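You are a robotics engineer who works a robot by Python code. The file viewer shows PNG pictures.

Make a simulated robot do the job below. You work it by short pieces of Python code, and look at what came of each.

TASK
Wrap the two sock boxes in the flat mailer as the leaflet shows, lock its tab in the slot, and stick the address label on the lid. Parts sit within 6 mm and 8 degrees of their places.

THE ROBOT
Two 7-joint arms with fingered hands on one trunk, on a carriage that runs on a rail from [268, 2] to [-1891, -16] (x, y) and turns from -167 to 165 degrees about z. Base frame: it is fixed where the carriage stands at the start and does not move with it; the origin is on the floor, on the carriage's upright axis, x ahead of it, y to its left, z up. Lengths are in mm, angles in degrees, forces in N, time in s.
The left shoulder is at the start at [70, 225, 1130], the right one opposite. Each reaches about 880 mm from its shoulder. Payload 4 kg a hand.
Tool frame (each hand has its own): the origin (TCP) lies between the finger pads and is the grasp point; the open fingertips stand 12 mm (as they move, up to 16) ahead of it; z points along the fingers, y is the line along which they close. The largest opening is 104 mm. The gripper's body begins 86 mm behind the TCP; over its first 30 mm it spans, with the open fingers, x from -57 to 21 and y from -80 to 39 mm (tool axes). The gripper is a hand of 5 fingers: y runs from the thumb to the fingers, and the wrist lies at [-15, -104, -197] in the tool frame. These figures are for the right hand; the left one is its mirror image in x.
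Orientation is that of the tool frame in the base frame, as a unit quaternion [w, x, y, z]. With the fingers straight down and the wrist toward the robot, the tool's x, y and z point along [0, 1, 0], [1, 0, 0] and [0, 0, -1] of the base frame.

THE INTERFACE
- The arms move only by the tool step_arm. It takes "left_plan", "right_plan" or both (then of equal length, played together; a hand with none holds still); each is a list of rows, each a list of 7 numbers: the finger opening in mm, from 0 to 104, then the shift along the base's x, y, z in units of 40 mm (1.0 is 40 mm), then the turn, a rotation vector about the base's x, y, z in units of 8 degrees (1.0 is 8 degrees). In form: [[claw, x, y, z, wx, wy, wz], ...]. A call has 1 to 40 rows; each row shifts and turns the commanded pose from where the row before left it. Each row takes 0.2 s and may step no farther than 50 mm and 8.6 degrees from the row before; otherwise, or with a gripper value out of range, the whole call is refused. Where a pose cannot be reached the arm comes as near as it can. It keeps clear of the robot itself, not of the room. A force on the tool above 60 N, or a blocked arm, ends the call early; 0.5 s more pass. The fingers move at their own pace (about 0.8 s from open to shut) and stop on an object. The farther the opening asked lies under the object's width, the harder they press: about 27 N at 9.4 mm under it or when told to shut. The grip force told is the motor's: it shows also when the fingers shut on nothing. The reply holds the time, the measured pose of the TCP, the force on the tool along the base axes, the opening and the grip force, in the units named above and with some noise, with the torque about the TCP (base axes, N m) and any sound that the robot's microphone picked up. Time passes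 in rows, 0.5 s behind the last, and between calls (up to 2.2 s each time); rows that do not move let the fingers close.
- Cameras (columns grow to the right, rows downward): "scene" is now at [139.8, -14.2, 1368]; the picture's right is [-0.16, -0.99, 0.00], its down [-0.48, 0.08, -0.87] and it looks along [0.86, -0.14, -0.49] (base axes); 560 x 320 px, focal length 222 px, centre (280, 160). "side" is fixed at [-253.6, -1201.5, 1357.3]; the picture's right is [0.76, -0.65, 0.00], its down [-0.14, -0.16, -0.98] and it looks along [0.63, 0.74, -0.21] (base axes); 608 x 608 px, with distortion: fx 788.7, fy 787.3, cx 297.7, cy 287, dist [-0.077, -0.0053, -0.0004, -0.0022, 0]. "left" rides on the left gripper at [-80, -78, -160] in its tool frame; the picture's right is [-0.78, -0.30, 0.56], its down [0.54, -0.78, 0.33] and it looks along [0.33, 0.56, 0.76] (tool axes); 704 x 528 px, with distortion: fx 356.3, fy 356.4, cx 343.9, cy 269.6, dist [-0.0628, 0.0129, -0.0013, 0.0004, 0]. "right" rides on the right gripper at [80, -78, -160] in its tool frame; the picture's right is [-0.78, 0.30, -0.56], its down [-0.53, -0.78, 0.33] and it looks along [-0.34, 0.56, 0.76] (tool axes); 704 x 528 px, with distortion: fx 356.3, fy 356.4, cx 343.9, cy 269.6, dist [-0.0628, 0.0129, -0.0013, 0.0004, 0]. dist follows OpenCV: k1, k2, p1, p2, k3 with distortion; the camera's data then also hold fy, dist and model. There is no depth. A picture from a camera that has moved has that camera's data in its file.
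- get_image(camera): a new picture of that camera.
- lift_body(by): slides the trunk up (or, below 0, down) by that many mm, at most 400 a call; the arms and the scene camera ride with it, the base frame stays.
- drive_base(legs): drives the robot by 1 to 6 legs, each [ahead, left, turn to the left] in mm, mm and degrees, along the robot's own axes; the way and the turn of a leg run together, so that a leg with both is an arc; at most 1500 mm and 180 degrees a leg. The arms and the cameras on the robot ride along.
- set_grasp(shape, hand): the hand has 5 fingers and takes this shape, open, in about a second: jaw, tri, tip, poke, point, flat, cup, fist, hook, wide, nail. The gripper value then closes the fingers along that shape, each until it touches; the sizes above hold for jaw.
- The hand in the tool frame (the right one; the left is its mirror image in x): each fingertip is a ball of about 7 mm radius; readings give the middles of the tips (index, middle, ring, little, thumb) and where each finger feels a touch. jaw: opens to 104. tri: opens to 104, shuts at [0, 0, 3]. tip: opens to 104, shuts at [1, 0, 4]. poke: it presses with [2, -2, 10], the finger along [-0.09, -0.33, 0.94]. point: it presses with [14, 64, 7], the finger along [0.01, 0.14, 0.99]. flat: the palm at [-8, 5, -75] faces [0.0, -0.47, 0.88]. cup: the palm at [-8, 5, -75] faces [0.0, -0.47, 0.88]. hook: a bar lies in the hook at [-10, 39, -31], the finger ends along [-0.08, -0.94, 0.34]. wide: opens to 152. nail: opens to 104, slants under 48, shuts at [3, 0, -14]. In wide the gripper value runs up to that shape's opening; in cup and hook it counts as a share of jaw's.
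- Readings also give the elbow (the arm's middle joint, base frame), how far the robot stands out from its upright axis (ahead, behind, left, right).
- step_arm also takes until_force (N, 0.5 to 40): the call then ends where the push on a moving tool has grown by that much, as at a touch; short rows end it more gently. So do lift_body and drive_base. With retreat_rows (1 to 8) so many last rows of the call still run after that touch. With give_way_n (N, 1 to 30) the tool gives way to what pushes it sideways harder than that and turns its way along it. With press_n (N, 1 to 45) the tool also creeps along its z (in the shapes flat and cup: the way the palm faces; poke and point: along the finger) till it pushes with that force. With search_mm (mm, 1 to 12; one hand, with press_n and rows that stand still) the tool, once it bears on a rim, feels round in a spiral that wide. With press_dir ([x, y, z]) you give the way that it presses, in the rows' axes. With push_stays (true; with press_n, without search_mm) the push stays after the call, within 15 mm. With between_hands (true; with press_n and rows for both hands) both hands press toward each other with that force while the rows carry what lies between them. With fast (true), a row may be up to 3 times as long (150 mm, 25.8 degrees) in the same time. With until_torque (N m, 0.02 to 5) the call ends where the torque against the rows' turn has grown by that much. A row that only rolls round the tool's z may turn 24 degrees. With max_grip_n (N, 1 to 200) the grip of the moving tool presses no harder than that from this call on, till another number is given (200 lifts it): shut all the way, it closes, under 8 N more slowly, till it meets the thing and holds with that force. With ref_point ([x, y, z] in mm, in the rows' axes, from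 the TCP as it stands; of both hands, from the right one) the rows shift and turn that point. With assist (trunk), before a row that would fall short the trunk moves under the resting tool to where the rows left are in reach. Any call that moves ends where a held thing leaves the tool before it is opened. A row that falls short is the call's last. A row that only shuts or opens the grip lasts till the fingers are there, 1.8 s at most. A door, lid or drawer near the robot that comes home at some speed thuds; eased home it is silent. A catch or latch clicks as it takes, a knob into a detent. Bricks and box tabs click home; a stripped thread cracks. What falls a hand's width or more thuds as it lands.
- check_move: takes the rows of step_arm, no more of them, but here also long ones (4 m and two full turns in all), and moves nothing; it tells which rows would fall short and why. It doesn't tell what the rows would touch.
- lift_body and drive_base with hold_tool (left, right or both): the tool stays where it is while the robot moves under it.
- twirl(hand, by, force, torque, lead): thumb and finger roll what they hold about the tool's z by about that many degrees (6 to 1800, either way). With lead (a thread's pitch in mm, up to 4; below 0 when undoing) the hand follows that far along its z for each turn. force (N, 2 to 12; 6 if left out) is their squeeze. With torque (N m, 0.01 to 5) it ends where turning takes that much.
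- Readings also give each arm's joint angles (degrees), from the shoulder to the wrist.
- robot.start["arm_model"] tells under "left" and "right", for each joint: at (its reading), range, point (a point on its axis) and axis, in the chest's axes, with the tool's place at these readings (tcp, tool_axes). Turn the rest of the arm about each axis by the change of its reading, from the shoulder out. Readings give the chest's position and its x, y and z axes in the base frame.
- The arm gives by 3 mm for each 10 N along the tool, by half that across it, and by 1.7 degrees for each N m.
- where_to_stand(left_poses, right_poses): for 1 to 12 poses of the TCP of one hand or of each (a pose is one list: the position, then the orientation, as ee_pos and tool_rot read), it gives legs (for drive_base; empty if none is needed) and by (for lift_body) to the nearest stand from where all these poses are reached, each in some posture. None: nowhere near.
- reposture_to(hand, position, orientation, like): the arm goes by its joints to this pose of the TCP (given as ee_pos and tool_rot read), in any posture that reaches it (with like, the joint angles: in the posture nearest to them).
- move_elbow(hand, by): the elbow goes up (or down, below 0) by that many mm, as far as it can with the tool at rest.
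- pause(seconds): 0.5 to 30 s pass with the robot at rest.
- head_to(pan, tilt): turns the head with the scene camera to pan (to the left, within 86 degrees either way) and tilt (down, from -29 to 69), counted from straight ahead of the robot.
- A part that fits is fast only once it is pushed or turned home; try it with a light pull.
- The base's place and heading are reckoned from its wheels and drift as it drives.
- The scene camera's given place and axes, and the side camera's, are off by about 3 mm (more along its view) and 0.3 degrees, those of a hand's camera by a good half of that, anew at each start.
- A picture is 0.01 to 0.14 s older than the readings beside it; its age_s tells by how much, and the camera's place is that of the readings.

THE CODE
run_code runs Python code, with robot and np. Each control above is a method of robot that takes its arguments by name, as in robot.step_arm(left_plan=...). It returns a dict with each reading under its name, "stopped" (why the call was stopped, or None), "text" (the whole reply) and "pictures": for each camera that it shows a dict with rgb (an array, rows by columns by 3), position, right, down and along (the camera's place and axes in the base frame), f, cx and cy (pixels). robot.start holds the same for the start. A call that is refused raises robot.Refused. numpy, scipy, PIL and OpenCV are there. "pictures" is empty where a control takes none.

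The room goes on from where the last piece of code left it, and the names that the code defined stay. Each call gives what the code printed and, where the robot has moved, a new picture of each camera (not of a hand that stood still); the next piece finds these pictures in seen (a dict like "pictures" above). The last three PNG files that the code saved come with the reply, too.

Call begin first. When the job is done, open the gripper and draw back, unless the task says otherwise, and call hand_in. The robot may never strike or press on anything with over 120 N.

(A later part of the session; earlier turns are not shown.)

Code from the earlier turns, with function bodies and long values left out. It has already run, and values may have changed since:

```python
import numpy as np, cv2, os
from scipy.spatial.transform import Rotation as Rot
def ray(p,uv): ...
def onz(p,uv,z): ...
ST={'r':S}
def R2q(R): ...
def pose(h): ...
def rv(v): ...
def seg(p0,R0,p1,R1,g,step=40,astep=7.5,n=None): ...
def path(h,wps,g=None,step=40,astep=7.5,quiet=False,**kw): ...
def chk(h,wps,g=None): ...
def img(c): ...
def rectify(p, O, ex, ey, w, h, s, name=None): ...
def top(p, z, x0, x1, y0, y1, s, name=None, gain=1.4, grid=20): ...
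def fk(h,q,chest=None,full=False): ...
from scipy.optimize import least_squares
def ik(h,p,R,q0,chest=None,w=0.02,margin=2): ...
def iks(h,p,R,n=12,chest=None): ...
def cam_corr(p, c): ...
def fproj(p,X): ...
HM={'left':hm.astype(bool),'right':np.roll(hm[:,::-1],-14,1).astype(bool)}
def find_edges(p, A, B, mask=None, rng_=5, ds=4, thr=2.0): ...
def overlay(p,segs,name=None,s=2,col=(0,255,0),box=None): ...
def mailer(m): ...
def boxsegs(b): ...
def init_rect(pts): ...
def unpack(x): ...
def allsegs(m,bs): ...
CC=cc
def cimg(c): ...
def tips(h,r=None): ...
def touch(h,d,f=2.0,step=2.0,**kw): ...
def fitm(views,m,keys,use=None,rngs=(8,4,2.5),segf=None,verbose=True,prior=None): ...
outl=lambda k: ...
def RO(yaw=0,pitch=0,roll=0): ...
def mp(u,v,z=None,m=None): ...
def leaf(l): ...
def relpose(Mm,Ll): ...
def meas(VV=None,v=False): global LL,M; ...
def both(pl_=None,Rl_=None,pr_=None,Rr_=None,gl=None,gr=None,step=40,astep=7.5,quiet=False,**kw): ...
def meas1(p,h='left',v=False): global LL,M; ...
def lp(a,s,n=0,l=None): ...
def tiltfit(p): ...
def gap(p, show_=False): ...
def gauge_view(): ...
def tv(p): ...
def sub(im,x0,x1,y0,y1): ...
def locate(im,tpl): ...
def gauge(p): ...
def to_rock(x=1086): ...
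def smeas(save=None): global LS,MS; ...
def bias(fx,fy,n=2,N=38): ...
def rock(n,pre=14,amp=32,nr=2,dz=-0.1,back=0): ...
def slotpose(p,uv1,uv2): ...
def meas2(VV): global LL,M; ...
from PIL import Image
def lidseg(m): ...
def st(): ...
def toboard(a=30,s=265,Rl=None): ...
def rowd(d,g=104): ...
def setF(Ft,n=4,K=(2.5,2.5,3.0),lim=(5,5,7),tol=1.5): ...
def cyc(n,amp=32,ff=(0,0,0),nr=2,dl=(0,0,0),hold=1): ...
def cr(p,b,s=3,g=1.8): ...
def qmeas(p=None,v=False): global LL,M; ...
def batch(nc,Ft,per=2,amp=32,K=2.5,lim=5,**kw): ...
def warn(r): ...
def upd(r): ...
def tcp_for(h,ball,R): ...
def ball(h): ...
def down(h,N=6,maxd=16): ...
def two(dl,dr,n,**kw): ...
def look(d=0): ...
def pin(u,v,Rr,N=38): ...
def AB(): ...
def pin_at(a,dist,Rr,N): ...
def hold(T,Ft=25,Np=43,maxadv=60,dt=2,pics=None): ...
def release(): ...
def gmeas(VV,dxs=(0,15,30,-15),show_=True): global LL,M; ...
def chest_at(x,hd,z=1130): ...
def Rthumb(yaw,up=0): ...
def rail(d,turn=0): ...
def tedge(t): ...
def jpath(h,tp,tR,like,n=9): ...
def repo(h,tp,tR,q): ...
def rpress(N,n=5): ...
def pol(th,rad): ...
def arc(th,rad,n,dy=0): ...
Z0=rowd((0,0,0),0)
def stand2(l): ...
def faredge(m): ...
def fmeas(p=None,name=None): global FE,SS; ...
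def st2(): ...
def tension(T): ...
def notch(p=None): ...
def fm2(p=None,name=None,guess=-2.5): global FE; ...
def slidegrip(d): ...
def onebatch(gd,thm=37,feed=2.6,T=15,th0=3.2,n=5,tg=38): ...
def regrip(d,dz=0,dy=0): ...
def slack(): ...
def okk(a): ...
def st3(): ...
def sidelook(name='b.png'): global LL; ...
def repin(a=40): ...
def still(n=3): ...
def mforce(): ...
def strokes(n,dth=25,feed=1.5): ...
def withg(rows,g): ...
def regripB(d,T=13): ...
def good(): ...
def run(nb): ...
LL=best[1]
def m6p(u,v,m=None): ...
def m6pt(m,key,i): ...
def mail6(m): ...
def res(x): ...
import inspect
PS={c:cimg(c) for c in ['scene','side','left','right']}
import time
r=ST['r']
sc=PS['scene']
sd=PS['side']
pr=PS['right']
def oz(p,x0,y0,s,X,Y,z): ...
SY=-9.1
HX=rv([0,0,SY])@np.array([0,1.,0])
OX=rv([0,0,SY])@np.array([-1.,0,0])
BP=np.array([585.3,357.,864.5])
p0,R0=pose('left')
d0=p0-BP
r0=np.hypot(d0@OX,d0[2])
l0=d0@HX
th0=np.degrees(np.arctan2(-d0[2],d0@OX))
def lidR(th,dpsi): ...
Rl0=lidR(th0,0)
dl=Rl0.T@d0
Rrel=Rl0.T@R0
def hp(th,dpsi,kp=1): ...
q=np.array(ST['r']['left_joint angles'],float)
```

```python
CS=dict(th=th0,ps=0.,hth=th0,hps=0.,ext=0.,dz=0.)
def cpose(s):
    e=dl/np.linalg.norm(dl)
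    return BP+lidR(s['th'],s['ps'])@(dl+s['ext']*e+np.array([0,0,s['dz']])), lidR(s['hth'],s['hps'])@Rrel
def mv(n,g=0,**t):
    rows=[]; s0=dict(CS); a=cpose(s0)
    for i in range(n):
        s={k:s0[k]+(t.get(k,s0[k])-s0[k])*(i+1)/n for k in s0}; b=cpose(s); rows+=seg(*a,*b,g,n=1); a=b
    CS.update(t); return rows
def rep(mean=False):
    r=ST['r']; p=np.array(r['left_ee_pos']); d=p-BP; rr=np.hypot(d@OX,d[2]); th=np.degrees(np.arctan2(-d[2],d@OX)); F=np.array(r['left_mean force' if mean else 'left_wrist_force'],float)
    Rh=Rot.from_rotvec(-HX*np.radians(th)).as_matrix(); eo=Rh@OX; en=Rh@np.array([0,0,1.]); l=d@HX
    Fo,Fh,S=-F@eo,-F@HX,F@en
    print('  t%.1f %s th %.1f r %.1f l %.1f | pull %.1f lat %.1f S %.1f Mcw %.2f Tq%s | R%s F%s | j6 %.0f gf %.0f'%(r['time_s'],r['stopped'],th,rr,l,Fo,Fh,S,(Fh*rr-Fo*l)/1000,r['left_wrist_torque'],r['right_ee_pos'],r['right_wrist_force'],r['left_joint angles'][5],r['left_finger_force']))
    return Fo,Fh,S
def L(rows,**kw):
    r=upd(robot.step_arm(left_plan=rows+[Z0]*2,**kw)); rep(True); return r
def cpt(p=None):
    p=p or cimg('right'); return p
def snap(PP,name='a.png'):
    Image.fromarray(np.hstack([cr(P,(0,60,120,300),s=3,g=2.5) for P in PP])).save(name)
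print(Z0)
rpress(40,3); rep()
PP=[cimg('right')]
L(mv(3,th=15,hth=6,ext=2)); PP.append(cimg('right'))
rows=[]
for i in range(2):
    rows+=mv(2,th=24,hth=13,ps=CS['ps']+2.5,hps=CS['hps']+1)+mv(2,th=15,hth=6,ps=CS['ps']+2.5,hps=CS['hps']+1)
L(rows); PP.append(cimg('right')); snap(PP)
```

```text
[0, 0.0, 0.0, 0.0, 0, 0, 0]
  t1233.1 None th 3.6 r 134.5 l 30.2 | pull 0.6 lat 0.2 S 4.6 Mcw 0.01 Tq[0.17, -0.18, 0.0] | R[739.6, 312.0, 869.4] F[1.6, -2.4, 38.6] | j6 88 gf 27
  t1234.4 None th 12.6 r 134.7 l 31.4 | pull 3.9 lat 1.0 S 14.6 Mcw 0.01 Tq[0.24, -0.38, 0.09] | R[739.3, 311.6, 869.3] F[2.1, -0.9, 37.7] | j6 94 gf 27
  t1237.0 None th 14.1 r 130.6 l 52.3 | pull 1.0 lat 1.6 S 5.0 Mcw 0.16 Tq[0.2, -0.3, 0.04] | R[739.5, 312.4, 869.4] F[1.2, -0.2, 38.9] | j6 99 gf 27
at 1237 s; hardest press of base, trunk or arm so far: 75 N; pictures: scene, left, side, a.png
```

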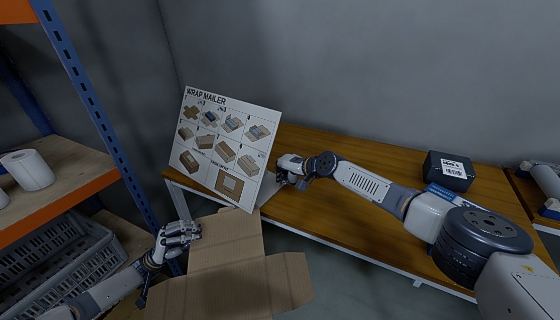

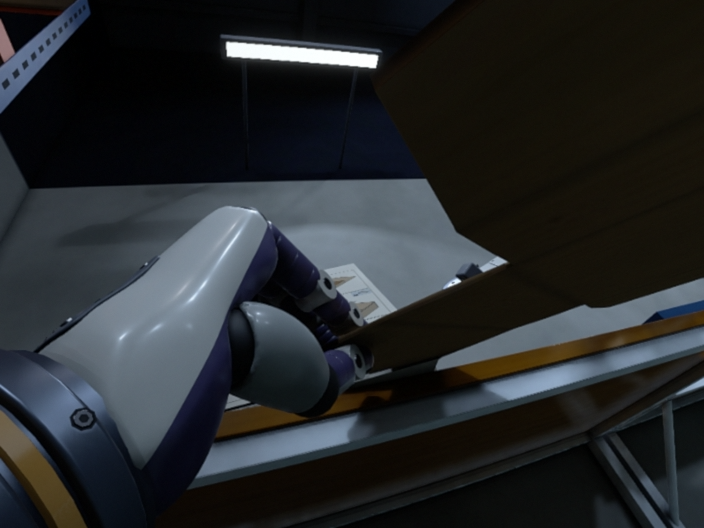

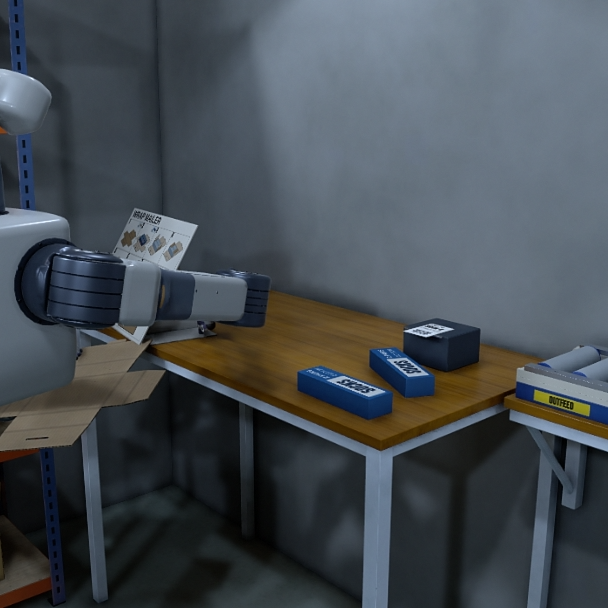

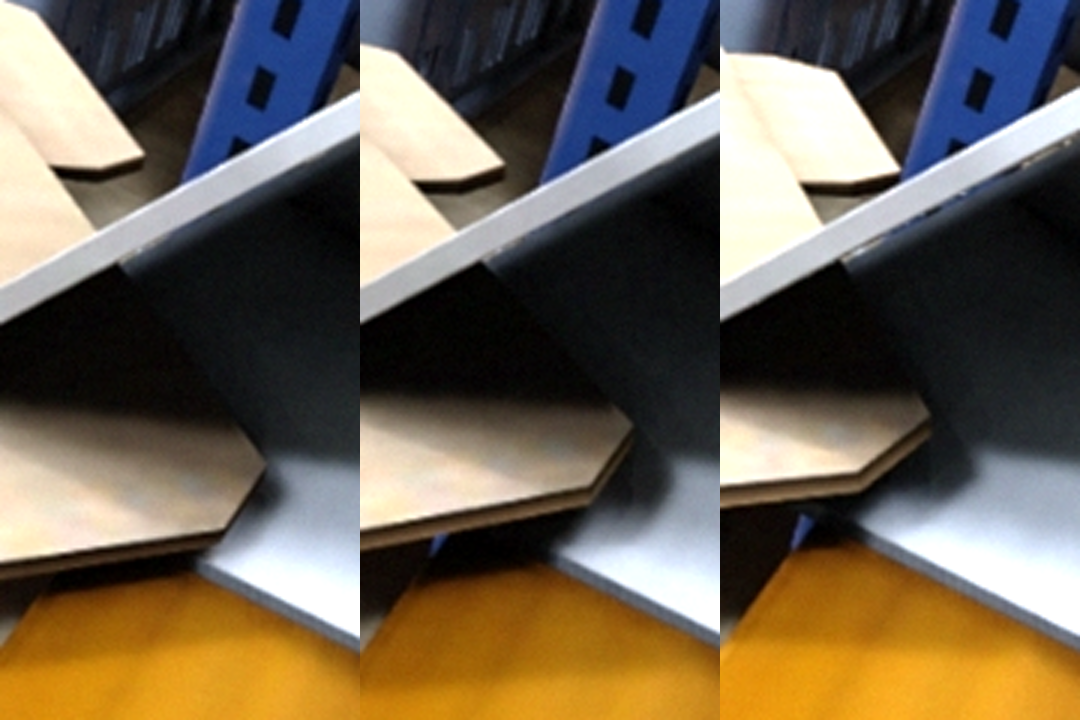

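```python
def zooms():
    P={c:cimg(c) for c in ['scene','side','left','right']}
    a=cr(P['scene'],(200,180,290,250),s=8,g=1.4); b=cr(P['side'],(100,310,190,380),s=8,g=1.4); c=cr(P['left'],(330,300,510,440),s=4,g=3.0); d=cr(P['right'],(0,100,180,240),s=4,g=3.0)
    Image.fromarray(np.vstack([np.hstack([a,b]),np.hstack([c,d])])).save('z.png'); return P
PS=zooms()
```

```text
at 1237 s; hardest press of base, trunk or arm so far: 75 N; pictures: z.png
```

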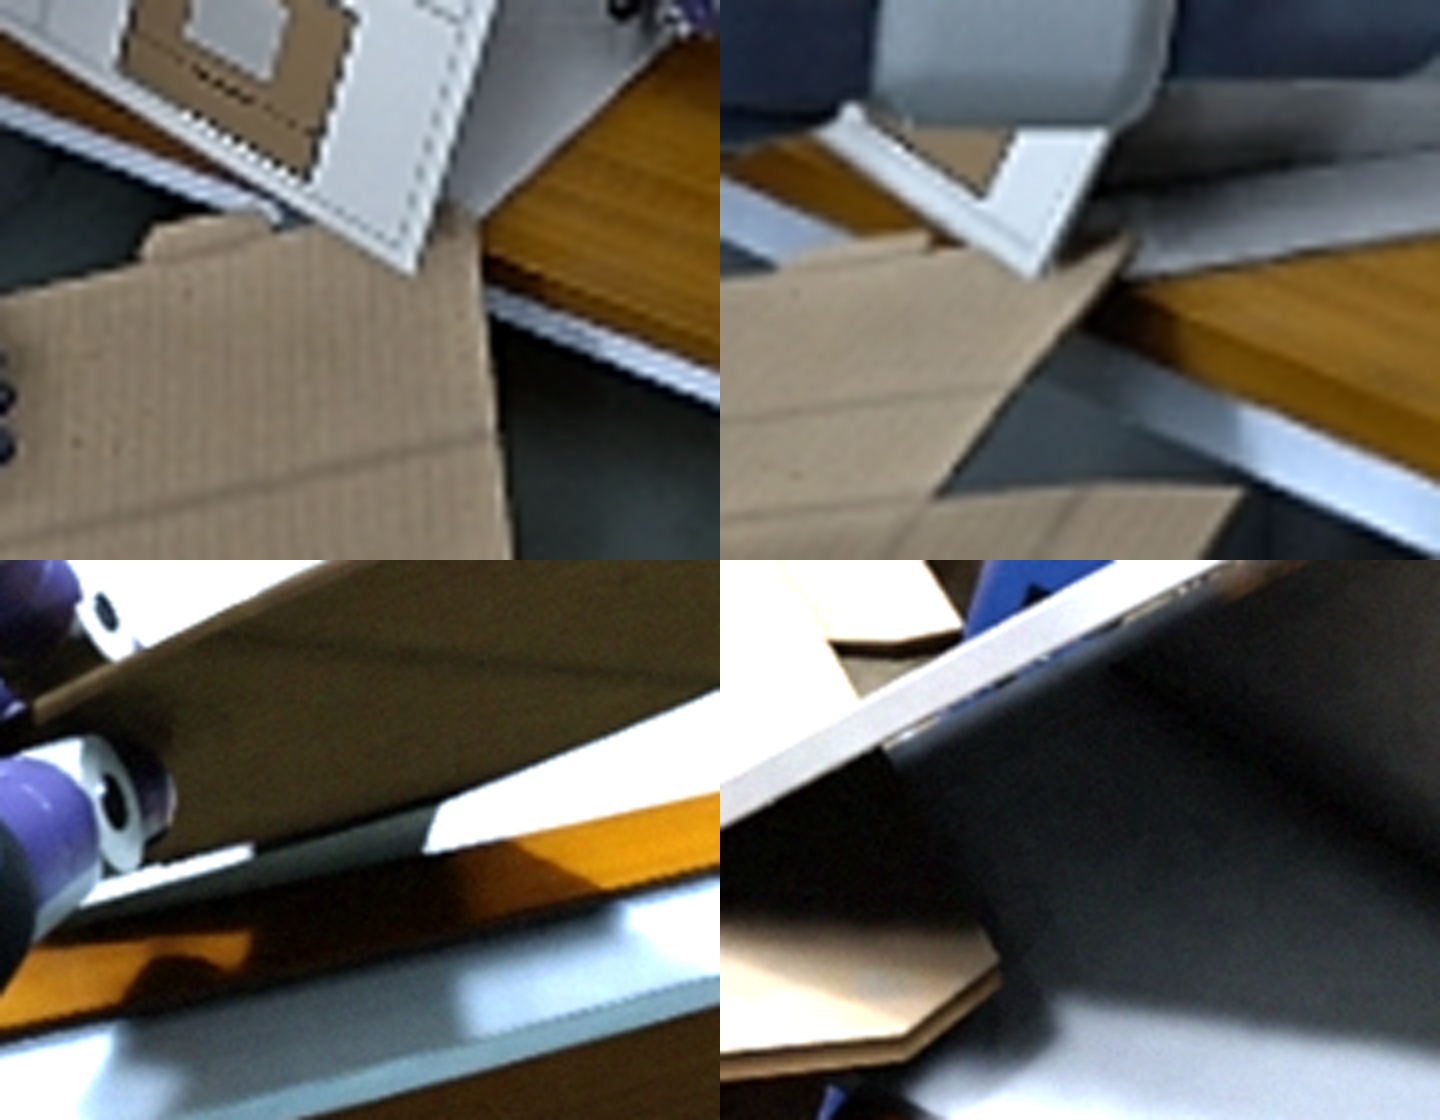

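```python
def lidsegs(m):
    R=Rot.from_rotvec(-HX*np.radians(m['th'])).as_matrix()@Rot.from_rotvec(OX*np.radians(m['ro'])).as_matrix()@rv([0,0,SY-m['psi']])
    O=BP+m['o']*OX+m['h']*HX+np.array([0,0,m['z']])
    P=lambda u,v,w=1.5:O+R@np.array([u-51.6,v,w])
    a=102.65
    S={'far':(P(a,-96.8),P(a,-10)),'cham':(P(a,-10),P(a-10,0)),'lf':(P(a-10,0),P(25,0)),'ln':(P(-25,0),P(-a+10,0)),'near':(P(-a,-96.8),P(-a,-10)),'cr':(P(a,-96.8),P(-a,-96.8))}
    return S
def lidP(m,u,v,w=0):
    R=Rot.from_rotvec(-HX*np.radians(m['th'])).as_matrix()@Rot.from_rotvec(OX*np.radians(m['ro'])).as_matrix()@rv([0,0,SY-m['psi']])
    return BP+m['o']*OX+m['h']*HX+np.array([0,0,m['z']])+R@np.array([u-51.6,v,w])
def fitpts(obs,m,keys):
    x0=np.array([m[k] for k in keys],float)
    def res(x):
        mm={**m,**dict(zip(keys,x))}
        return np.concatenate([w*(fproj(p,[lidP(mm,*q)])[0]-uv) for p,q,uv,w in obs]+[(x-x0)*0.01])
    s=least_squares(res,x0); mm={**m,**dict(zip(keys,map(float,s.x)))}; print({k:round(v,1) for k,v in mm.items()},s.fun[:-len(keys)].round(1)); return mm
px=lambda x0,y0,s,X,Y:np.array([x0+X/s-.5,y0+Y/s-.5])
obs=[(PS['right'],(92.65,0,1.5),px(0,100,4,998-720,962-560),1),(PS['right'],(102.65,-10,1.5),px(0,100,4,905-720,1035-560),1),(PS['right'],(25,0,1.5),px(0,100,4,830-720,642-560),1),
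(PS['scene'],(102.65,-96.8,1.5),px(200,180,8,497,432),1),(PS['scene'],(102.65,-10,1.5),px(200,180,8,476,222),1),(PS['scene'],(-25,0,1.5),px(200,180,8,140,262),1),
(PS['side'],(102.65,-96.8,1.5),px(100,310,8,1003-720,385),.7),(PS['side'],(102.65,-10,1.5),px(100,310,8,1135-720,238),.7)]
LM=fitpts(obs,dict(th=14,ro=0,psi=47,o=0,h=0,z=0),['th','ro','psi','o','h','z'])
Image.fromarray(np.hstack([overlay(PS['scene'],lidsegs(LM).values(),s=5,box=(170,180,310,280)),overlay(PS['right'],lidsegs(LM).values(),s=3,box=(0,100,160,266))[np.minimum(np.arange(500),497)]])).save('a.png')
```

```text
{'th': 17.7, 'ro': 0.6, 'psi': 47.4, 'o': -3.1, 'h': 2.3, 'z': 0.1} [ 1.2 -0.1 -0.9  0.3 -0.2 -0.  -1.1  1.  -0.9 -0.7 -0.1  0.7  0.6 -0.4  0.6 -0.6]
at 1237 s; hardest press of base, trunk or arm so far: 75 N; pictures: a.png
```

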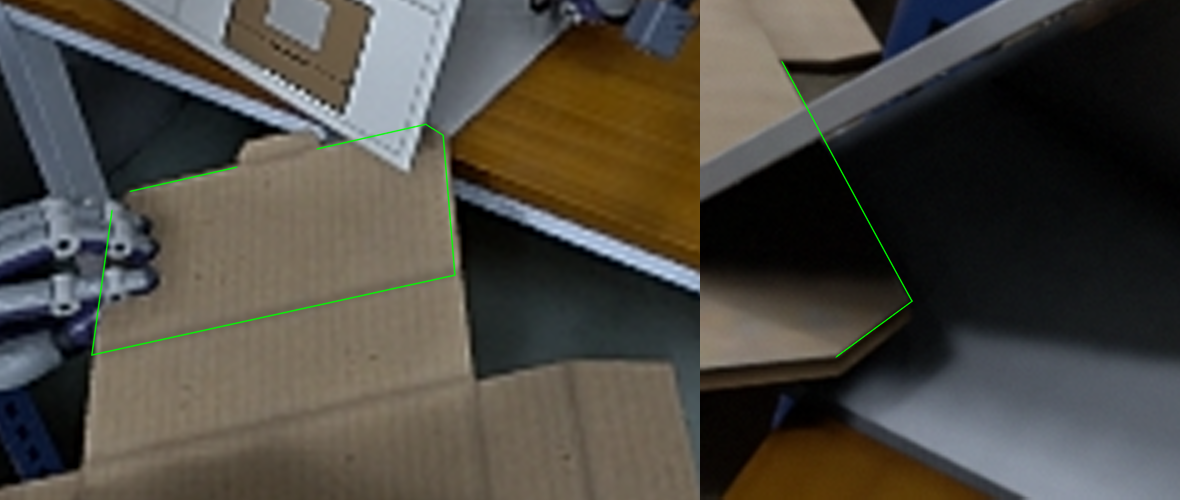

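```python
def j6(**t):
    p,R=cpose({**CS,**t}); qs,e,a=ik('left',p,R,np.array(ST['r']['left_joint angles'],float)); return qs.round(0),round(e,1),round(a,1)
for t in [dict(th=27,hth=14,ps=24,hps=6),dict(th=27,hth=10,ps=24,hps=6),dict(th=27,hth=10,ps=34,hps=6),dict(th=27,hth=10,ps=44,hps=6),dict(th=12,hth=0,ps=44,hps=6)]: print(t,j6(**t))
def cyc(n,lo=(13,3),hi=(26,12),dps=0,dh=0,dext=0,nr=2,dwell=1):
    rows=[]
    for i in range(n):
        for k,(a,b) in enumerate((hi,lo)):
            rows+=mv(nr,th=a,hth=b,ps=CS['ps']+dps/n/2,hps=CS['hps']+dh/n/2,ext=CS['ext']+dext/n/2)+[Z0]*dwell
    return rows
PP=[cimg('right')]
L(cyc(3,dps=7,dh=1.5,dext=2)); PP.append(cimg('right'))
L(cyc(3,dps=5,dh=1,dext=2)); PP.append(cimg('right')); snap(PP); PS=zooms()
```

```text
{'th': 27, 'hth': 14, 'ps': 24, 'hps': 6} (array([ 20.,  34., -19.,  33.,   0., 113.,  55.]), np.float64(4.8), np.float64(2.6))
{'th': 27, 'hth': 10, 'ps': 24, 'hps': 6} (array([ 21.,  35., -22.,  31.,   1., 113.,  56.]), np.float64(0.7), np.float64(0.4))
{'th': 27, 'hth': 10, 'ps': 34, 'hps': 6} (array([ 25.,  35., -22.,  27.,   0., 113.,  58.]), np.float64(3.3), np.float64(1.7))
{'th': 27, 'hth': 10, 'ps': 44, 'hps': 6} (array([ 30.,  34., -23.,  22.,   0., 113.,  59.]), np.float64(5.7), np.float64(2.8))
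{'th': 12, 'hth': 0, 'ps': 44, 'hps': 6} (array([ 24.,  46., -36.,  40.,  13., 100.,  59.]), np.float64(0.0), np.float64(0.0))
  t1241.6 None th 12.9 r 122.9 l 70.8 | pull 1.3 lat 2.2 S 4.4 Mcw 0.18 Tq[0.18, -0.34, -0.02] | R[739.5, 312.2, 869.3] F[0.0, -1.9, 38.9] | j6 98 gf 27
  t1246.3 None th 12.3 r 119.6 l 81.5 | pull -0.4 lat 0.7 S 5.1 Mcw 0.11 Tq[0.16, -0.37, 0.04] | R[741.7, 311.8, 869.6] F[1.3, -0.7, 40.4] | j6 99 gf 27
at 1246 s; hardest press of base, trunk or arm so far: 75 N; pictures: scene, left, side, a.png, z.png
```

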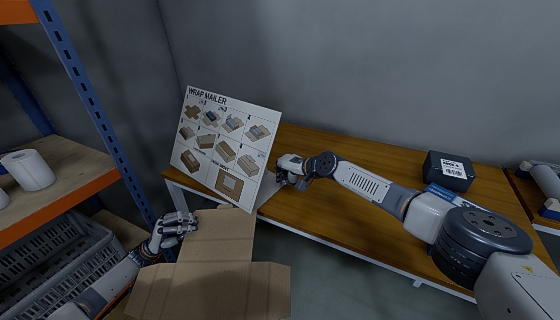

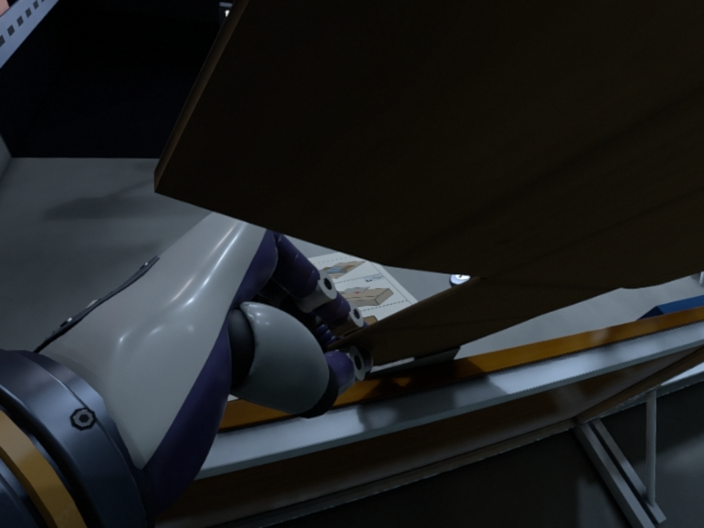

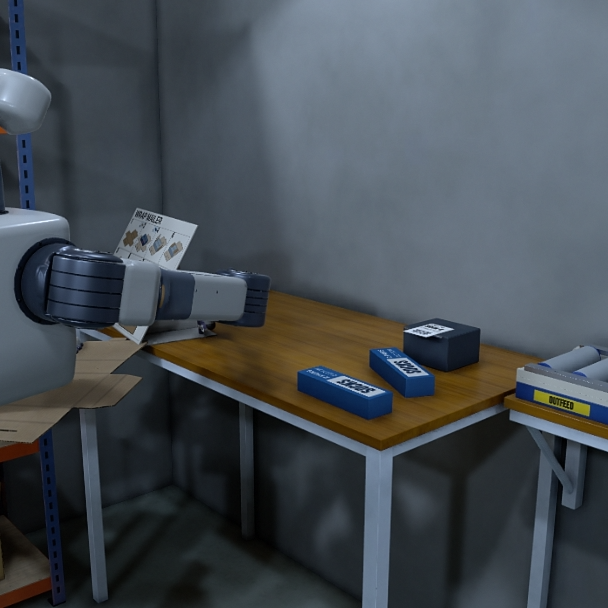

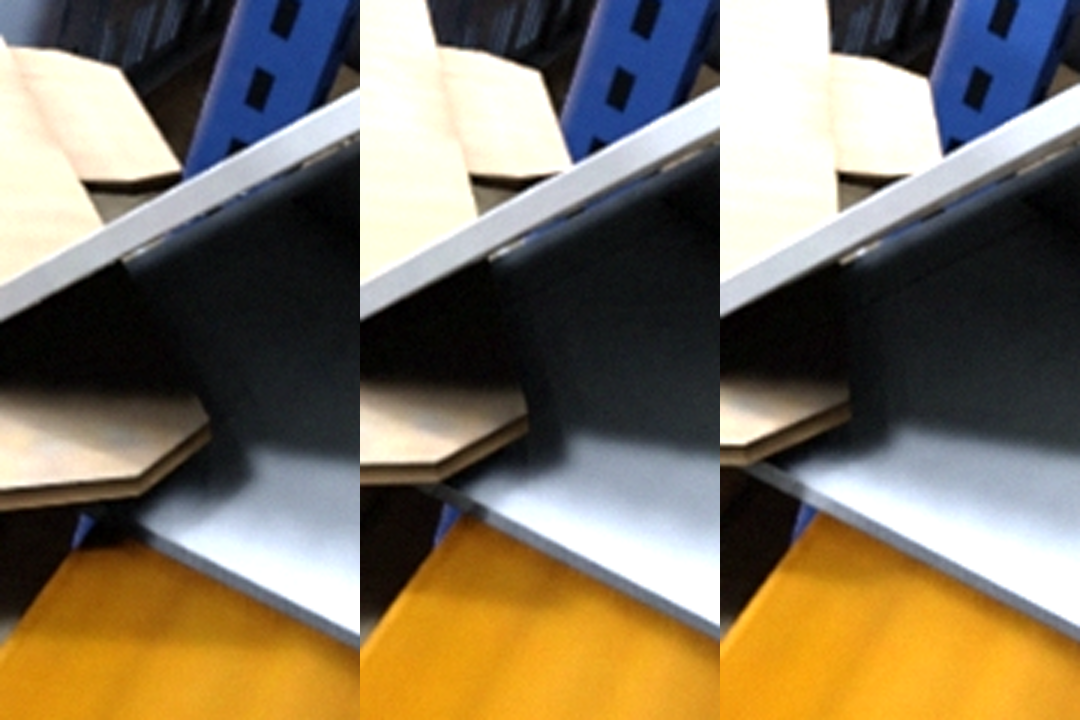

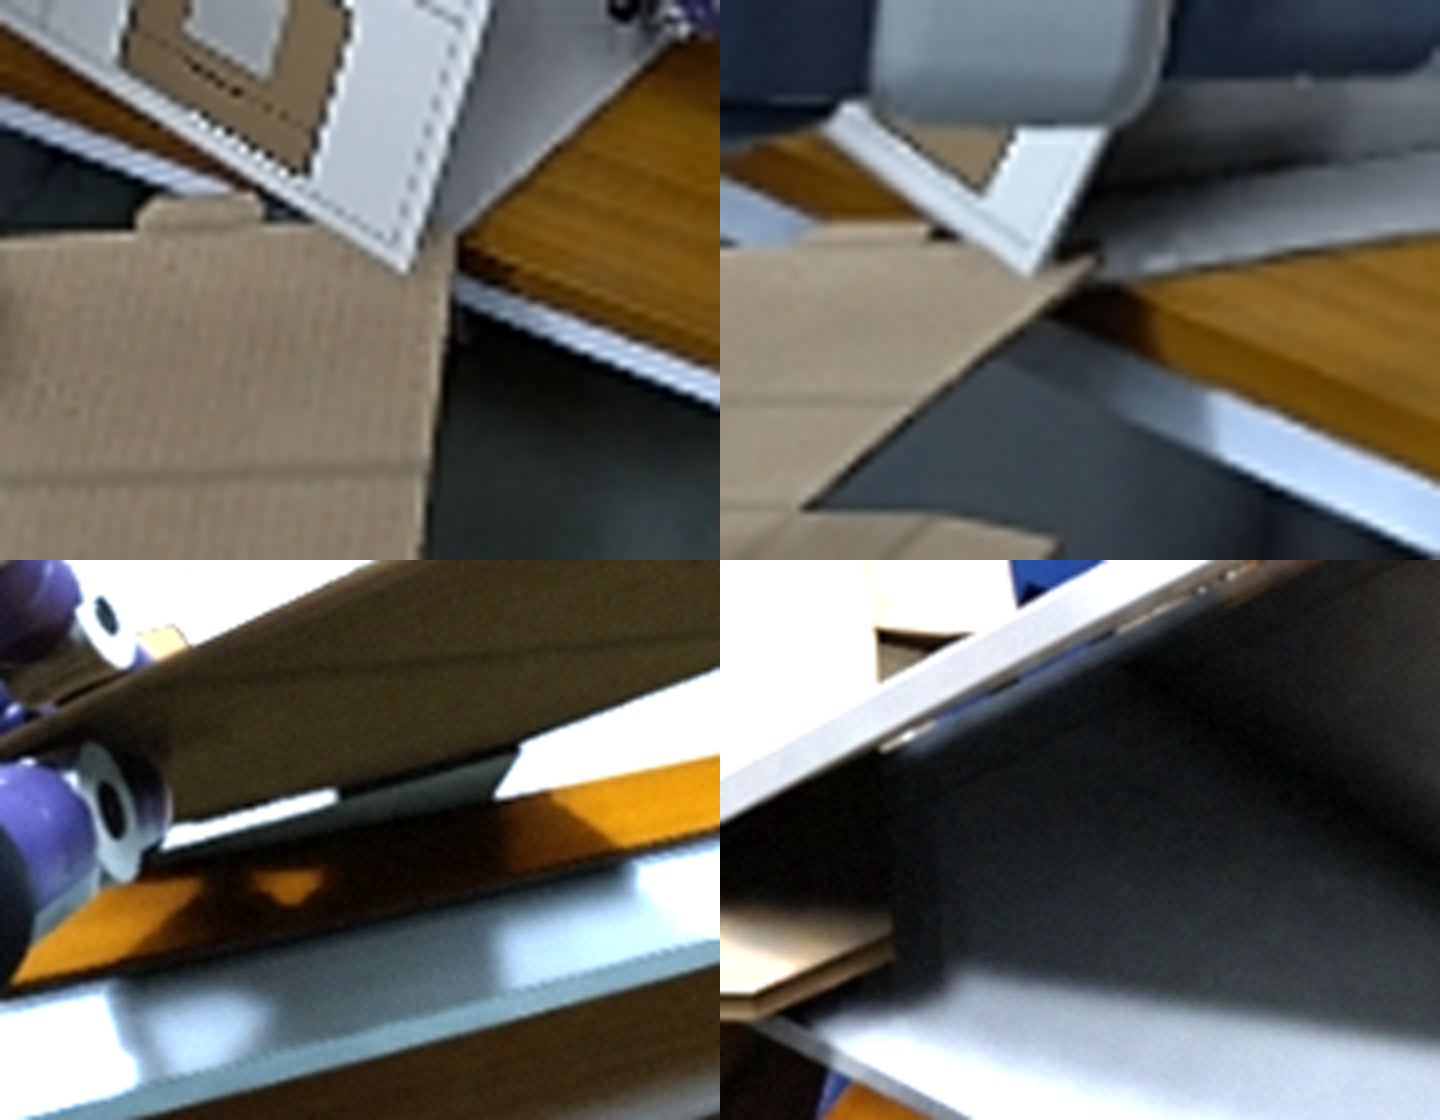

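```python
def fit_gen(views,m,keys,segf,use,rngs=(4,2.5,1.5)):
    m=dict(m)
    for rg in rngs:
        sg=segf(m);obs=[]
        for h,p in views:
            for k,(A,B) in sg.items():
                if k not in use[h]: continue
                t,uv,nn=find_edges(p,A,B,HM.get(h),rg*(1.6 if h=='right' else 1),ds=3)
                if len(t): obs.append((p,k,t,uv,nn))
        x0=np.array([m[k] for k in keys],float)
        def res(x):
            sg=segf({**m,**dict(zip(keys,x))})
            return np.concatenate([((fproj(p,sg[k][0]+t[:,None]*(sg[k][1]-sg[k][0]))-uv)*nn).sum(1) for p,k,t,uv,nn in obs]+[(x-x0)*0.05])
        s=least_squares(res,x0,loss='cauchy',f_scale=.7);m.update(zip(keys,map(float,s.x)))
    return m,float(np.median(abs(s.fun)))
def lidseg2(m):
    P=lambda u,v,w=1.5:lidP(m,u,v,w); a=102.65
    return {'far':(P(a,-96.8),P(a,-10)),'far2':(P(a,-35),P(a,-10)),'cham':(P(a,-10),P(a-10,0)),'lf':(P(a-10,0),P(72,0)),'lf2':(P(42,0),P(25,0)),'lf3':(P(-25,0),P(25,0)),'ln':(P(-25,0),P(-70,0)),'near':(P(-a,-96.8),P(-a,-70)),'cr':(P(a,-96.8),P(-a+30,-96.8))}
obs=[(PS['right'],(92.65,0,1.5),px(0,100,4,890-720,935-560),1),(PS['right'],(102.65,-10,1.5),px(0,100,4,755-720,993-560),1),(PS['right'],(25,0,1.5),px(0,100,4,877-720,630-560),1),
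(PS['scene'],(102.65,-96.8,1.5),px(200,180,8,430,467),1),(PS['scene'],(102.65,-10,1.5),px(200,180,8,456,232),1),(PS['scene'],(-25,0,1.5),px(200,180,8,133,235),1),(PS['scene'],(25,0,1.5),px(200,180,8,265,222),1),
(PS['side'],(102.65,-96.8,1.5),px(100,310,8,912-720,402),.7),(PS['side'],(102.65,-10,1.5),px(100,310,8,1102-720,258),.7)]
LM=fitpts(obs,dict(th=14,ro=0,psi=59,o=0,h=0,z=0),['th','ro','psi','o','h','z'])
VS=[('scene',PS['scene']),('side',PS['side']),('right',PS['right'])]
LL=fitm(VS[:2],{**LL,'x':577,'y':315,'yaw':-10},['x','y','yaw'],segf=leaf,rngs=(5,3,2))
def lidrep(m):
    p=pose('left')[0]; O=lidP(m,0,0); R=np.array([lidP(m,1,0)-O,lidP(m,0,1)-O,lidP(m,0,0,1)-O])
    print('TCP on lid',(R@(p-O)).round(1),'A on lid',(R@(lp(0,0)-O)).round(1))
lidrep(LM)
print('plate',oz(PS['right'],0,100,4,770-720,1020-560,863),oz(PS['right'],0,100,4,970-720,1112-560,863))
Image.fromarray(np.hstack([overlay(PS['scene'],list(lidsegs(LM).values())+list(leaf(LL).values()),s=5,box=(150,180,290,280)),overlay(PS['right'],list(lidsegs(LM).values())+list(leaf(LL).values()),s=3,box=(0,100,160,266))[np.minimum(np.arange(500),497)]])).save('a.png')
```

```text
{'th': 17.3, 'ro': 1.3, 'psi': 57.9, 'o': -0.3, 'h': 5.3, 'z': 0.3} [ 1.4 -0.2 -1.   0.3 -0.1 -0.  -0.9  0.9 -0.4  1.1  0.2  0.1 -0.9  0.8  1.  -0.6  0.3 -1.2]
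{'x': 580.1, 'y': 323.9, 'yaw': -9.7} n 505 med 0.52
TCP on lid [-76.2 -61.   12. ] A on lid [ 84.2 -21.1  -2.2]
plate [594.9 319.4 863. ] [611.8 317.5 863. ]
at 1246 s; hardest press of base, trunk or arm so far: 75 N; pictures: a.png
```

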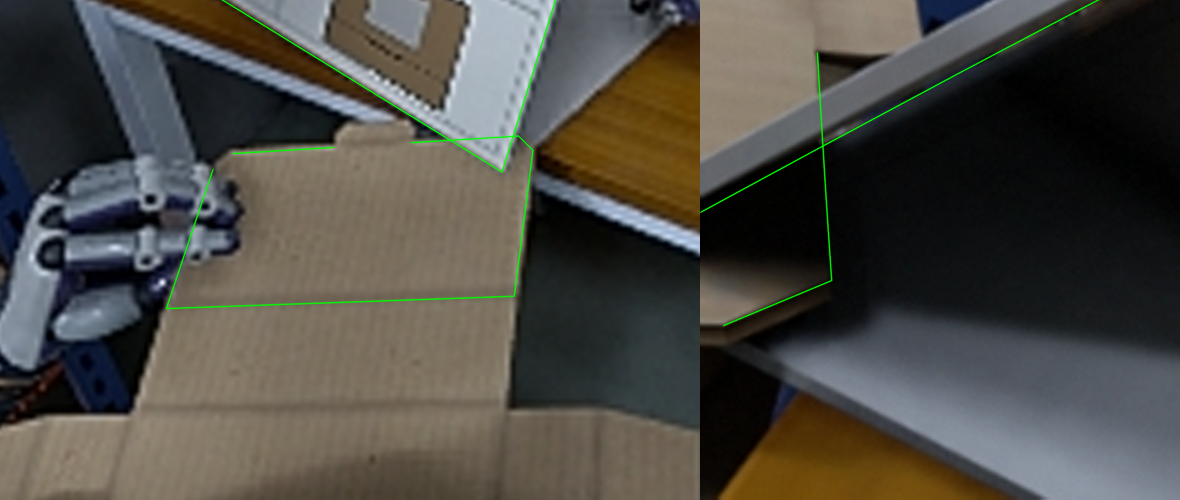

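```python
cp=np.array(ST['r']['chest position']); cR=np.array(ST['r']['chest axes']).T
for dz in (0,-50,-100):
  for t in [dict(th=27,hth=12,ps=38,hps=8),dict(th=27,hth=12,ps=38,hps=16)]:
    p,R=cpose({**CS,**t}); ch=(cp+[0,0,dz],cR); qs,e,a=ik('left',p,R,np.array(ST['r']['left_joint angles'],float),ch); print(dz,t,qs.round(0),round(e,1),round(a,1),fk('left',qs,ch,True)[2][3].round(0))
PP=[cimg('right')]
L(cyc(3,dps=4,dh=1,dext=2)); PP.append(cimg('right'))
Fo,Fh,S=rep(True)
if abs(Fh)<6:
    L(cyc(3,dps=3,dh=0.5,dext=2)); PP.append(cimg('right'))
snap(PP); PS=zooms(); print(CS)
```

```text
0 {'th': 27, 'hth': 12, 'ps': 38, 'hps': 8} [ 26.  35. -22.  26.  -0. 113.  59.] 8.8 4.5 [223. 447. 890.]
0 {'th': 27, 'hth': 12, 'ps': 38, 'hps': 16} [ 27.  37. -26.  28.  -0. 113.  61.] 16.1 8.4 [222. 456. 897.]
-50 {'th': 27, 'hth': 12, 'ps': 38, 'hps': 8} [ 26.  38. -20.  34.   2. 111.  62.] 0.0 0.0 [214. 459. 847.]
-50 {'th': 27, 'hth': 12, 'ps': 38, 'hps': 16} [ 29.  39. -22.  32.  -0. 113.  66.] 6.2 3.3 [223. 464. 856.]
-100 {'th': 27, 'hth': 12, 'ps': 38, 'hps': 8} [ 20.  43. -17.  51.   5. 100.  64.] 0.0 0.0 [176. 478. 804.]
-100 {'th': 27, 'hth': 12, 'ps': 38, 'hps': 16} [ 28.  42. -21.  41.   2. 109.  70.] 0.0 0.0 [212. 477. 815.]
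  !! left hand out of reach, approached as far as the arm can: row 14 (row 14: joint 6 at its end (1 is at the shoulder); short by 3.0 mm and 1.0 degrees)
  t1249.6 None th 19.4 r 115.7 l 89.5 | pull 0.3 lat 0.7 S 5.1 Mcw 0.06 Tq[0.24, -0.49, 0.17] | R[741.1, 311.3, 869.2] F[5.1, 0.8, 36.1] | j6 116 gf 27
  t1249.6 None th 19.4 r 115.7 l 89.5 | pull 0.3 lat 0.7 S 5.1 Mcw 0.06 Tq[0.24, -0.49, 0.17] | R[741.1, 311.3, 869.2] F[5.1, 0.8, 36.1] | j6 116 gf 27
  !! left hand out of reach, approached as far as the arm can: row 1 (row 1: joint 6 at its end (1 is at the shoulder); short by 13.0 mm and 4.0 degrees)
  t1250.4 None th 19.4 r 115.4 l 89.8 | pull 0.3 lat 0.7 S 5.1 Mcw 0.06 Tq[0.24, -0.65, 0.28] | R[741.4, 311.3, 869.2] F[4.8, 1.4, 37.8] | j6 116 gf 27
{'th': 13, 'ps': 28.999999999999996, 'hth': 3, 'hps': 8.000000000000002, 'ext': 10.0, 'dz': 0.0}
at 1251 s; hardest press of base, trunk or arm so far: 75 N; pictures: scene, left, side, a.png, z.png
```

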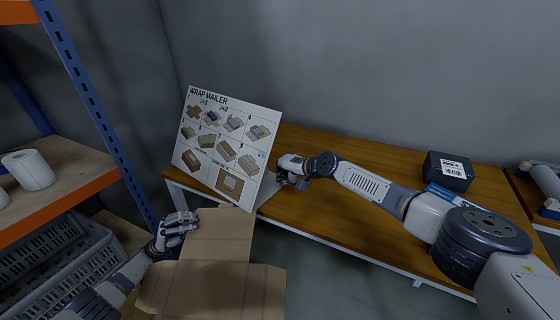

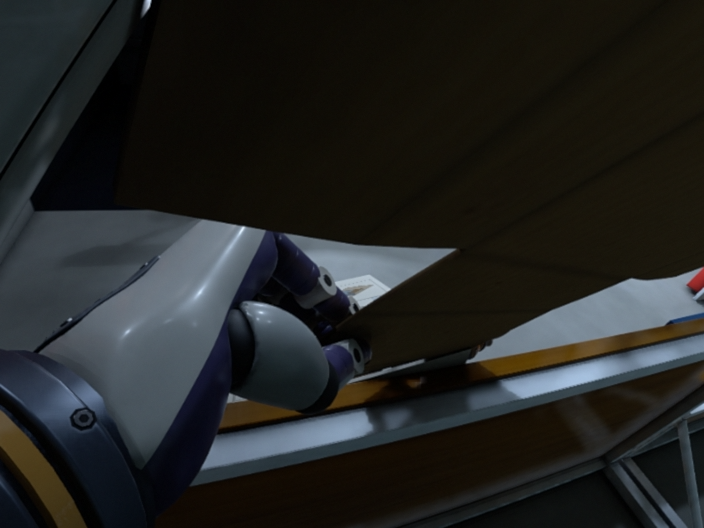

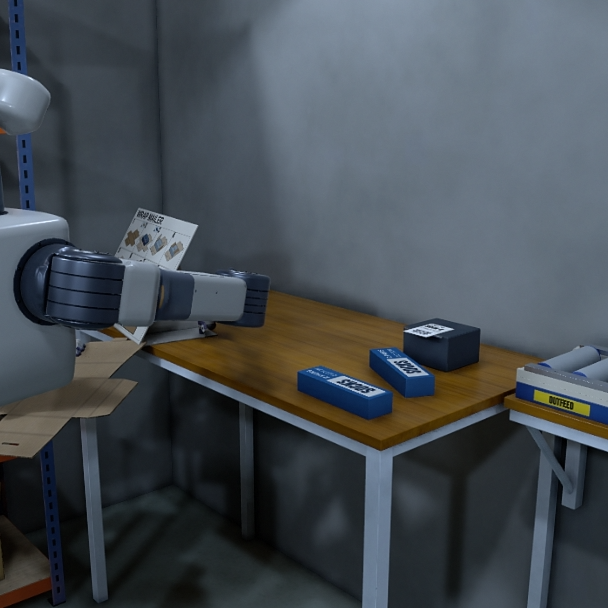

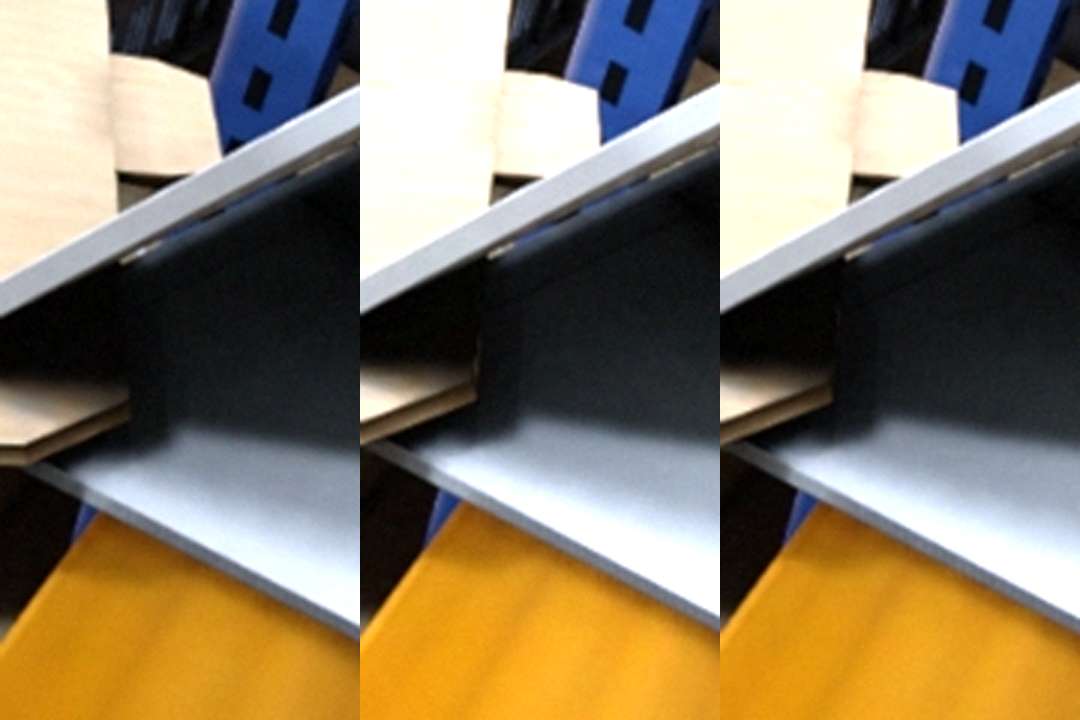

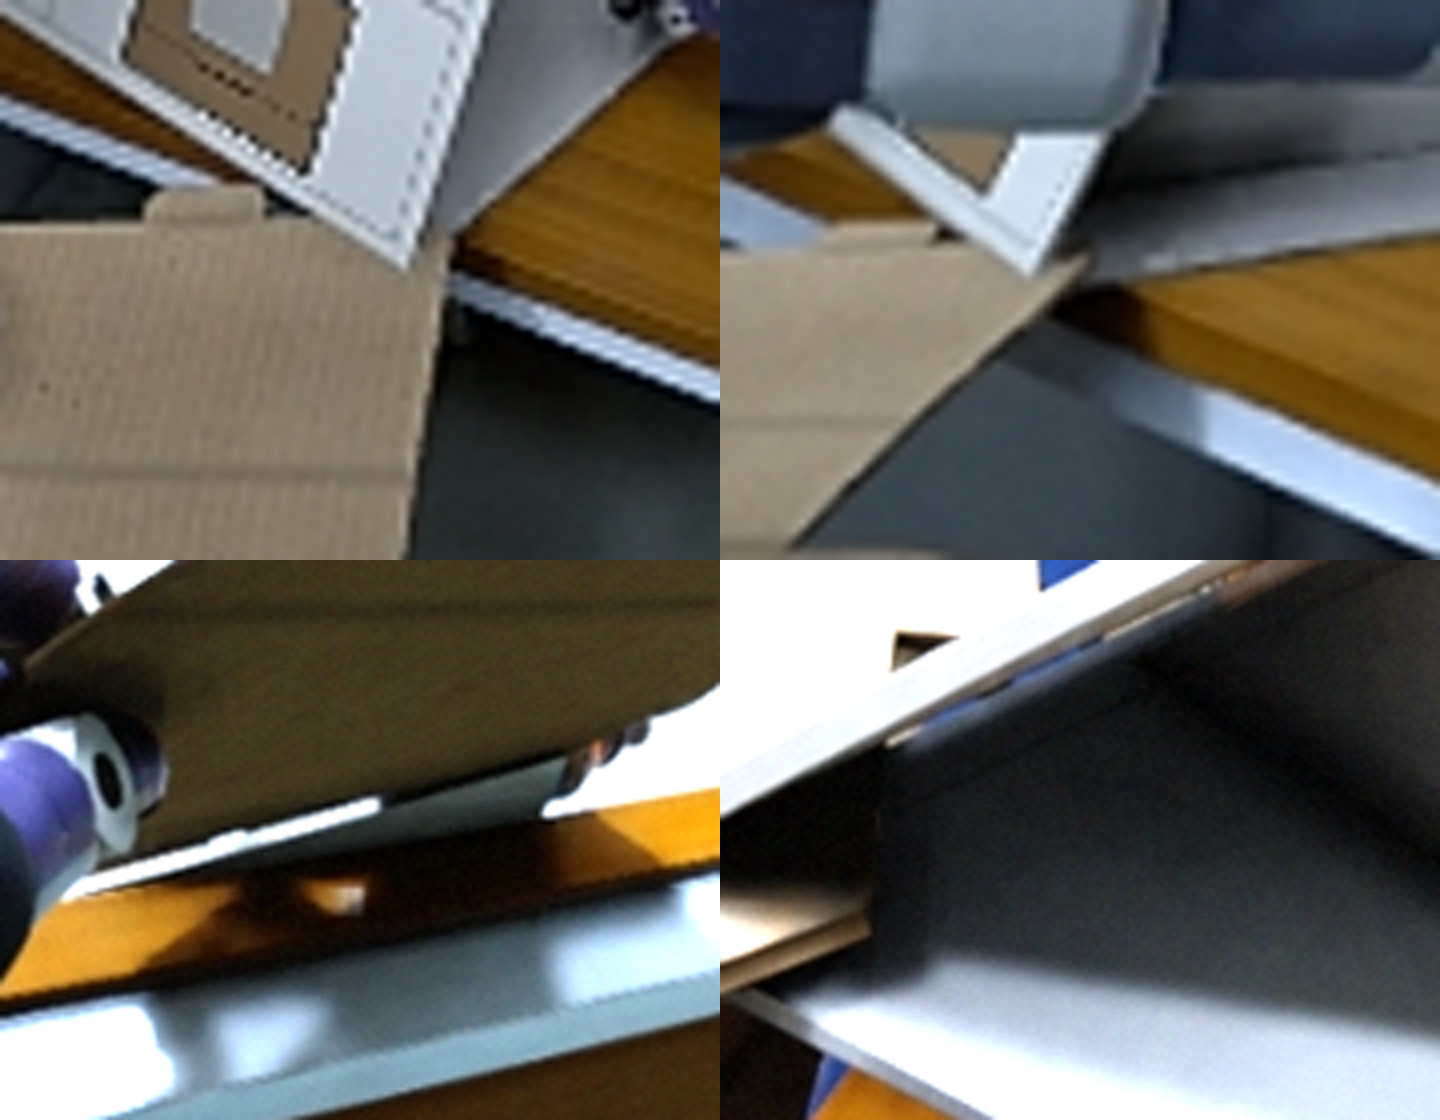

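```python
r=ST['r']; print(r['left_wrist_force'],r['left_joint angles'],r['left_elbow'],r['left_fingertips'],r['left_touch']); rep()
pR,RR=pose('right')
for dx,dz,dh in [(0,-60,0),(0,-100,0),(0,-140,0),(-50,-100,0),(-50,-140,0),(0,-100,10),(0,-100,-10),(40,-60,0),(60,0,0),(60,-50,10)]:
    ch=(cp+[dx,0,dz],rv([0,0,dh])@cR); out=''
    for t in [dict(th=27,hth=14,ps=40,hps=14),dict(th=13,hth=3,ps=40,hps=14)]:
        p,R=cpose({**CS,**t}); qs,e,a=ik('left',p,R,np.array(r['left_joint angles'],float),ch); out+=' j6 %.0f e %.1f elb %s'%(qs[5],e,fk('left',qs,ch,True)[2][3].round(0))
    qs,e,a=ik('right',pR,RR,np.array(r['right_joint angles'],float),ch); print(dx,dz,dh,out,'| R',qs.round(0),round(e,1),fk('right',qs,ch,True)[2][3].round(0))
o,d=ray(PS['side'],(40,457)); print([ (o+d*t).round(0) for t in (1500,1550,1600,1650)])
```

```text
[-7.8, 2.3, 17.0] [22.3, 36.1, -22.4, 30.4, 2.6, 115.5, 56.7] [207.2, 449.6, 880.9] [[-6.4, 3.4, 3.8], [14.0, 5.8, 4.9], [27.8, 7.5, 1.9], [43.8, 4.7, -11.0], [0.5, -8.2, 1.2]] [[-5.6, -0.7, 5.5], [14.1, 1.4, 5.3], [28.1, 3.3, 1.9], [45.9, 3.6, -5.8], [-0.2, -4.1, 1.0]]
  t1250.4 None th 19.4 r 115.4 l 89.8 | pull -2.0 lat -1.0 S 18.7 Mcw 0.06 Tq[0.24, -0.65, 0.28] | R[741.4, 311.3, 869.2] F[4.8, 1.4, 37.8] | j6 116 gf 27
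0 -60 0  j6 113 e 5.5 elb [225. 464. 846.] j6 102 e 0.0 elb [182. 490. 860.] | R [ 84.   2. -92.  52. 114. -26. -32.] 0.0 [ 542. -134. 1037.]
0 -100 0  j6 111 e 0.0 elb [218. 477. 817.] j6 96 e 0.0 elb [160. 505. 833.] | R [ 88.   3. -92.  54. 114. -28. -28.] 0.0 [ 544. -137. 1022.]
0 -140 0  j6 103 e 0.0 elb [194. 491. 784.] j6 90 e 0.0 elb [146. 517. 808.] | R [ 92.   3. -92.  54. 115. -31. -26.] 0.0 [ 545. -138. 1005.]
-50 -100 0  j6 113 e 3.9 elb [226. 460. 833.] j6 98 e 0.0 elb [170. 489. 832.] | R [ 85.  -6. -82.  29. 121. -39. -49.] 0.0 [ 478.  -84. 1008.]
-50 -140 0  j6 108 e 0.0 elb [211. 472. 797.] j6 92 e 0.0 elb [152. 503. 802.] | R [ 89.  -6. -82.  30. 121. -41. -45.] 0.0 [479. -85. 990.]
0 -100 10  j6 113 e 2.6 elb [227. 462. 829.] j6 97 e 0.0 elb [168. 486. 823.] | R [  93.   20. -101.   69.  109.  -21.  -14.] 0.0 [ 584. -155. 1049.]
0 -100 -10  j6 110 e 0.0 elb [214. 491. 827.] j6 98 e 0.0 elb [166. 520. 863.] | R [ 85. -18. -84.  30. 120. -38. -46.] 0.0 [ 487.  -94. 1009.]
40 -60 0  j6 113 e 2.6 elb [226. 468. 836.] j6 101 e 0.0 elb [177. 501. 864.] | R [  90.    5. -104.   65.  110.  -17.  -16.] 0.0 [ 587. -152. 1071.]
60 0 0  j6 113 e 13.0 elb [225. 461. 885.] j6 112 e 0.0 elb [219. 481. 904.] | R [  90.    3. -116.   67.  120.   -6.  -20.] 0.0 [ 605. -141. 1127.]
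60 -50 10  j6 113 e 5.7 elb [225. 465. 849.] j6 103 e 0.0 elb [185. 483. 857.] | R [ 75.  23. -81.  82.  67. -30.   9.] 0.0 [ 636. -175. 1002.]
[array([241.,  87., 769.]), array([257., 130., 749.]), array([274., 173., 730.]), array([290., 215., 710.])]
at 1251 s; hardest press of base, trunk or arm so far: 75 N; pictures: none, as the robot has not moved
```

```python
def reinit(bp=None):
    global BP,dl,Rrel,CS
    if bp is not None: BP=np.array(bp,float)
    p,R=pose('left'); F=np.array(ST['r']['left_wrist_force']); p=p-F/2.8; d=p-BP; th=np.degrees(np.arctan2(-d[2],d@OX)); Rl=lidR(th,0); dl=Rl.T@d
    hth=CS['hth_m'] if 'hth_m' in CS else None
    # hand tilt measured against the first grip
    w=np.degrees(Rot.from_matrix(R@R0.T).as_rotvec()); h=th0-w@HX
    Rrel=lidR(h,0).T@R; CS=dict(th=th,ps=0.,hth=h,hps=0.,ext=0.,dz=0.); print('reinit',{k:round(v,1) for k,v in CS.items()},dl.round(1),'hand turn',w.round(1))
reinit((586.6,362.3,864.5))
L(mv(3,th=13,hth=CS['hth']-6))
r=upd(robot.lift_body(by=-10,hold_tool='both')); rep(); print(r['chest position'],r['left_wrist_force'])
```

```text
reinit {'th': np.float64(22.6), 'ps': 0.0, 'hth': np.float64(11.9), 'hps': 0.0, 'ext': 0.0, 'dz': 0.0} [-100.6  101.2    0. ] hand turn [-0.1 -8.3 -6.8]
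  t1254.5 None th 11.4 r 115.1 l 83.9 | pull -1.4 lat -2.6 S 13.3 Mcw -0.17 Tq[0.22, -0.37, 0.1] | R[742.3, 310.4, 868.9] F[4.8, -0.9, 38.0] | j6 102 gf 27
  t1255.3 None th 11.2 r 115.2 l 83.8 | pull -1.6 lat -2.3 S 14.5 Mcw -0.13 Tq[0.21, -0.38, 0.12] | R[742.1, 310.0, 868.8] F[3.6, -0.9, 36.7] | j6 101 gf 27
[95.7, -1.7, 1123.2] [-4.0, 3.0, 13.9]
at 1255 s; hardest press of base, trunk or arm so far: 75 N; pictures: scene, left, side
```

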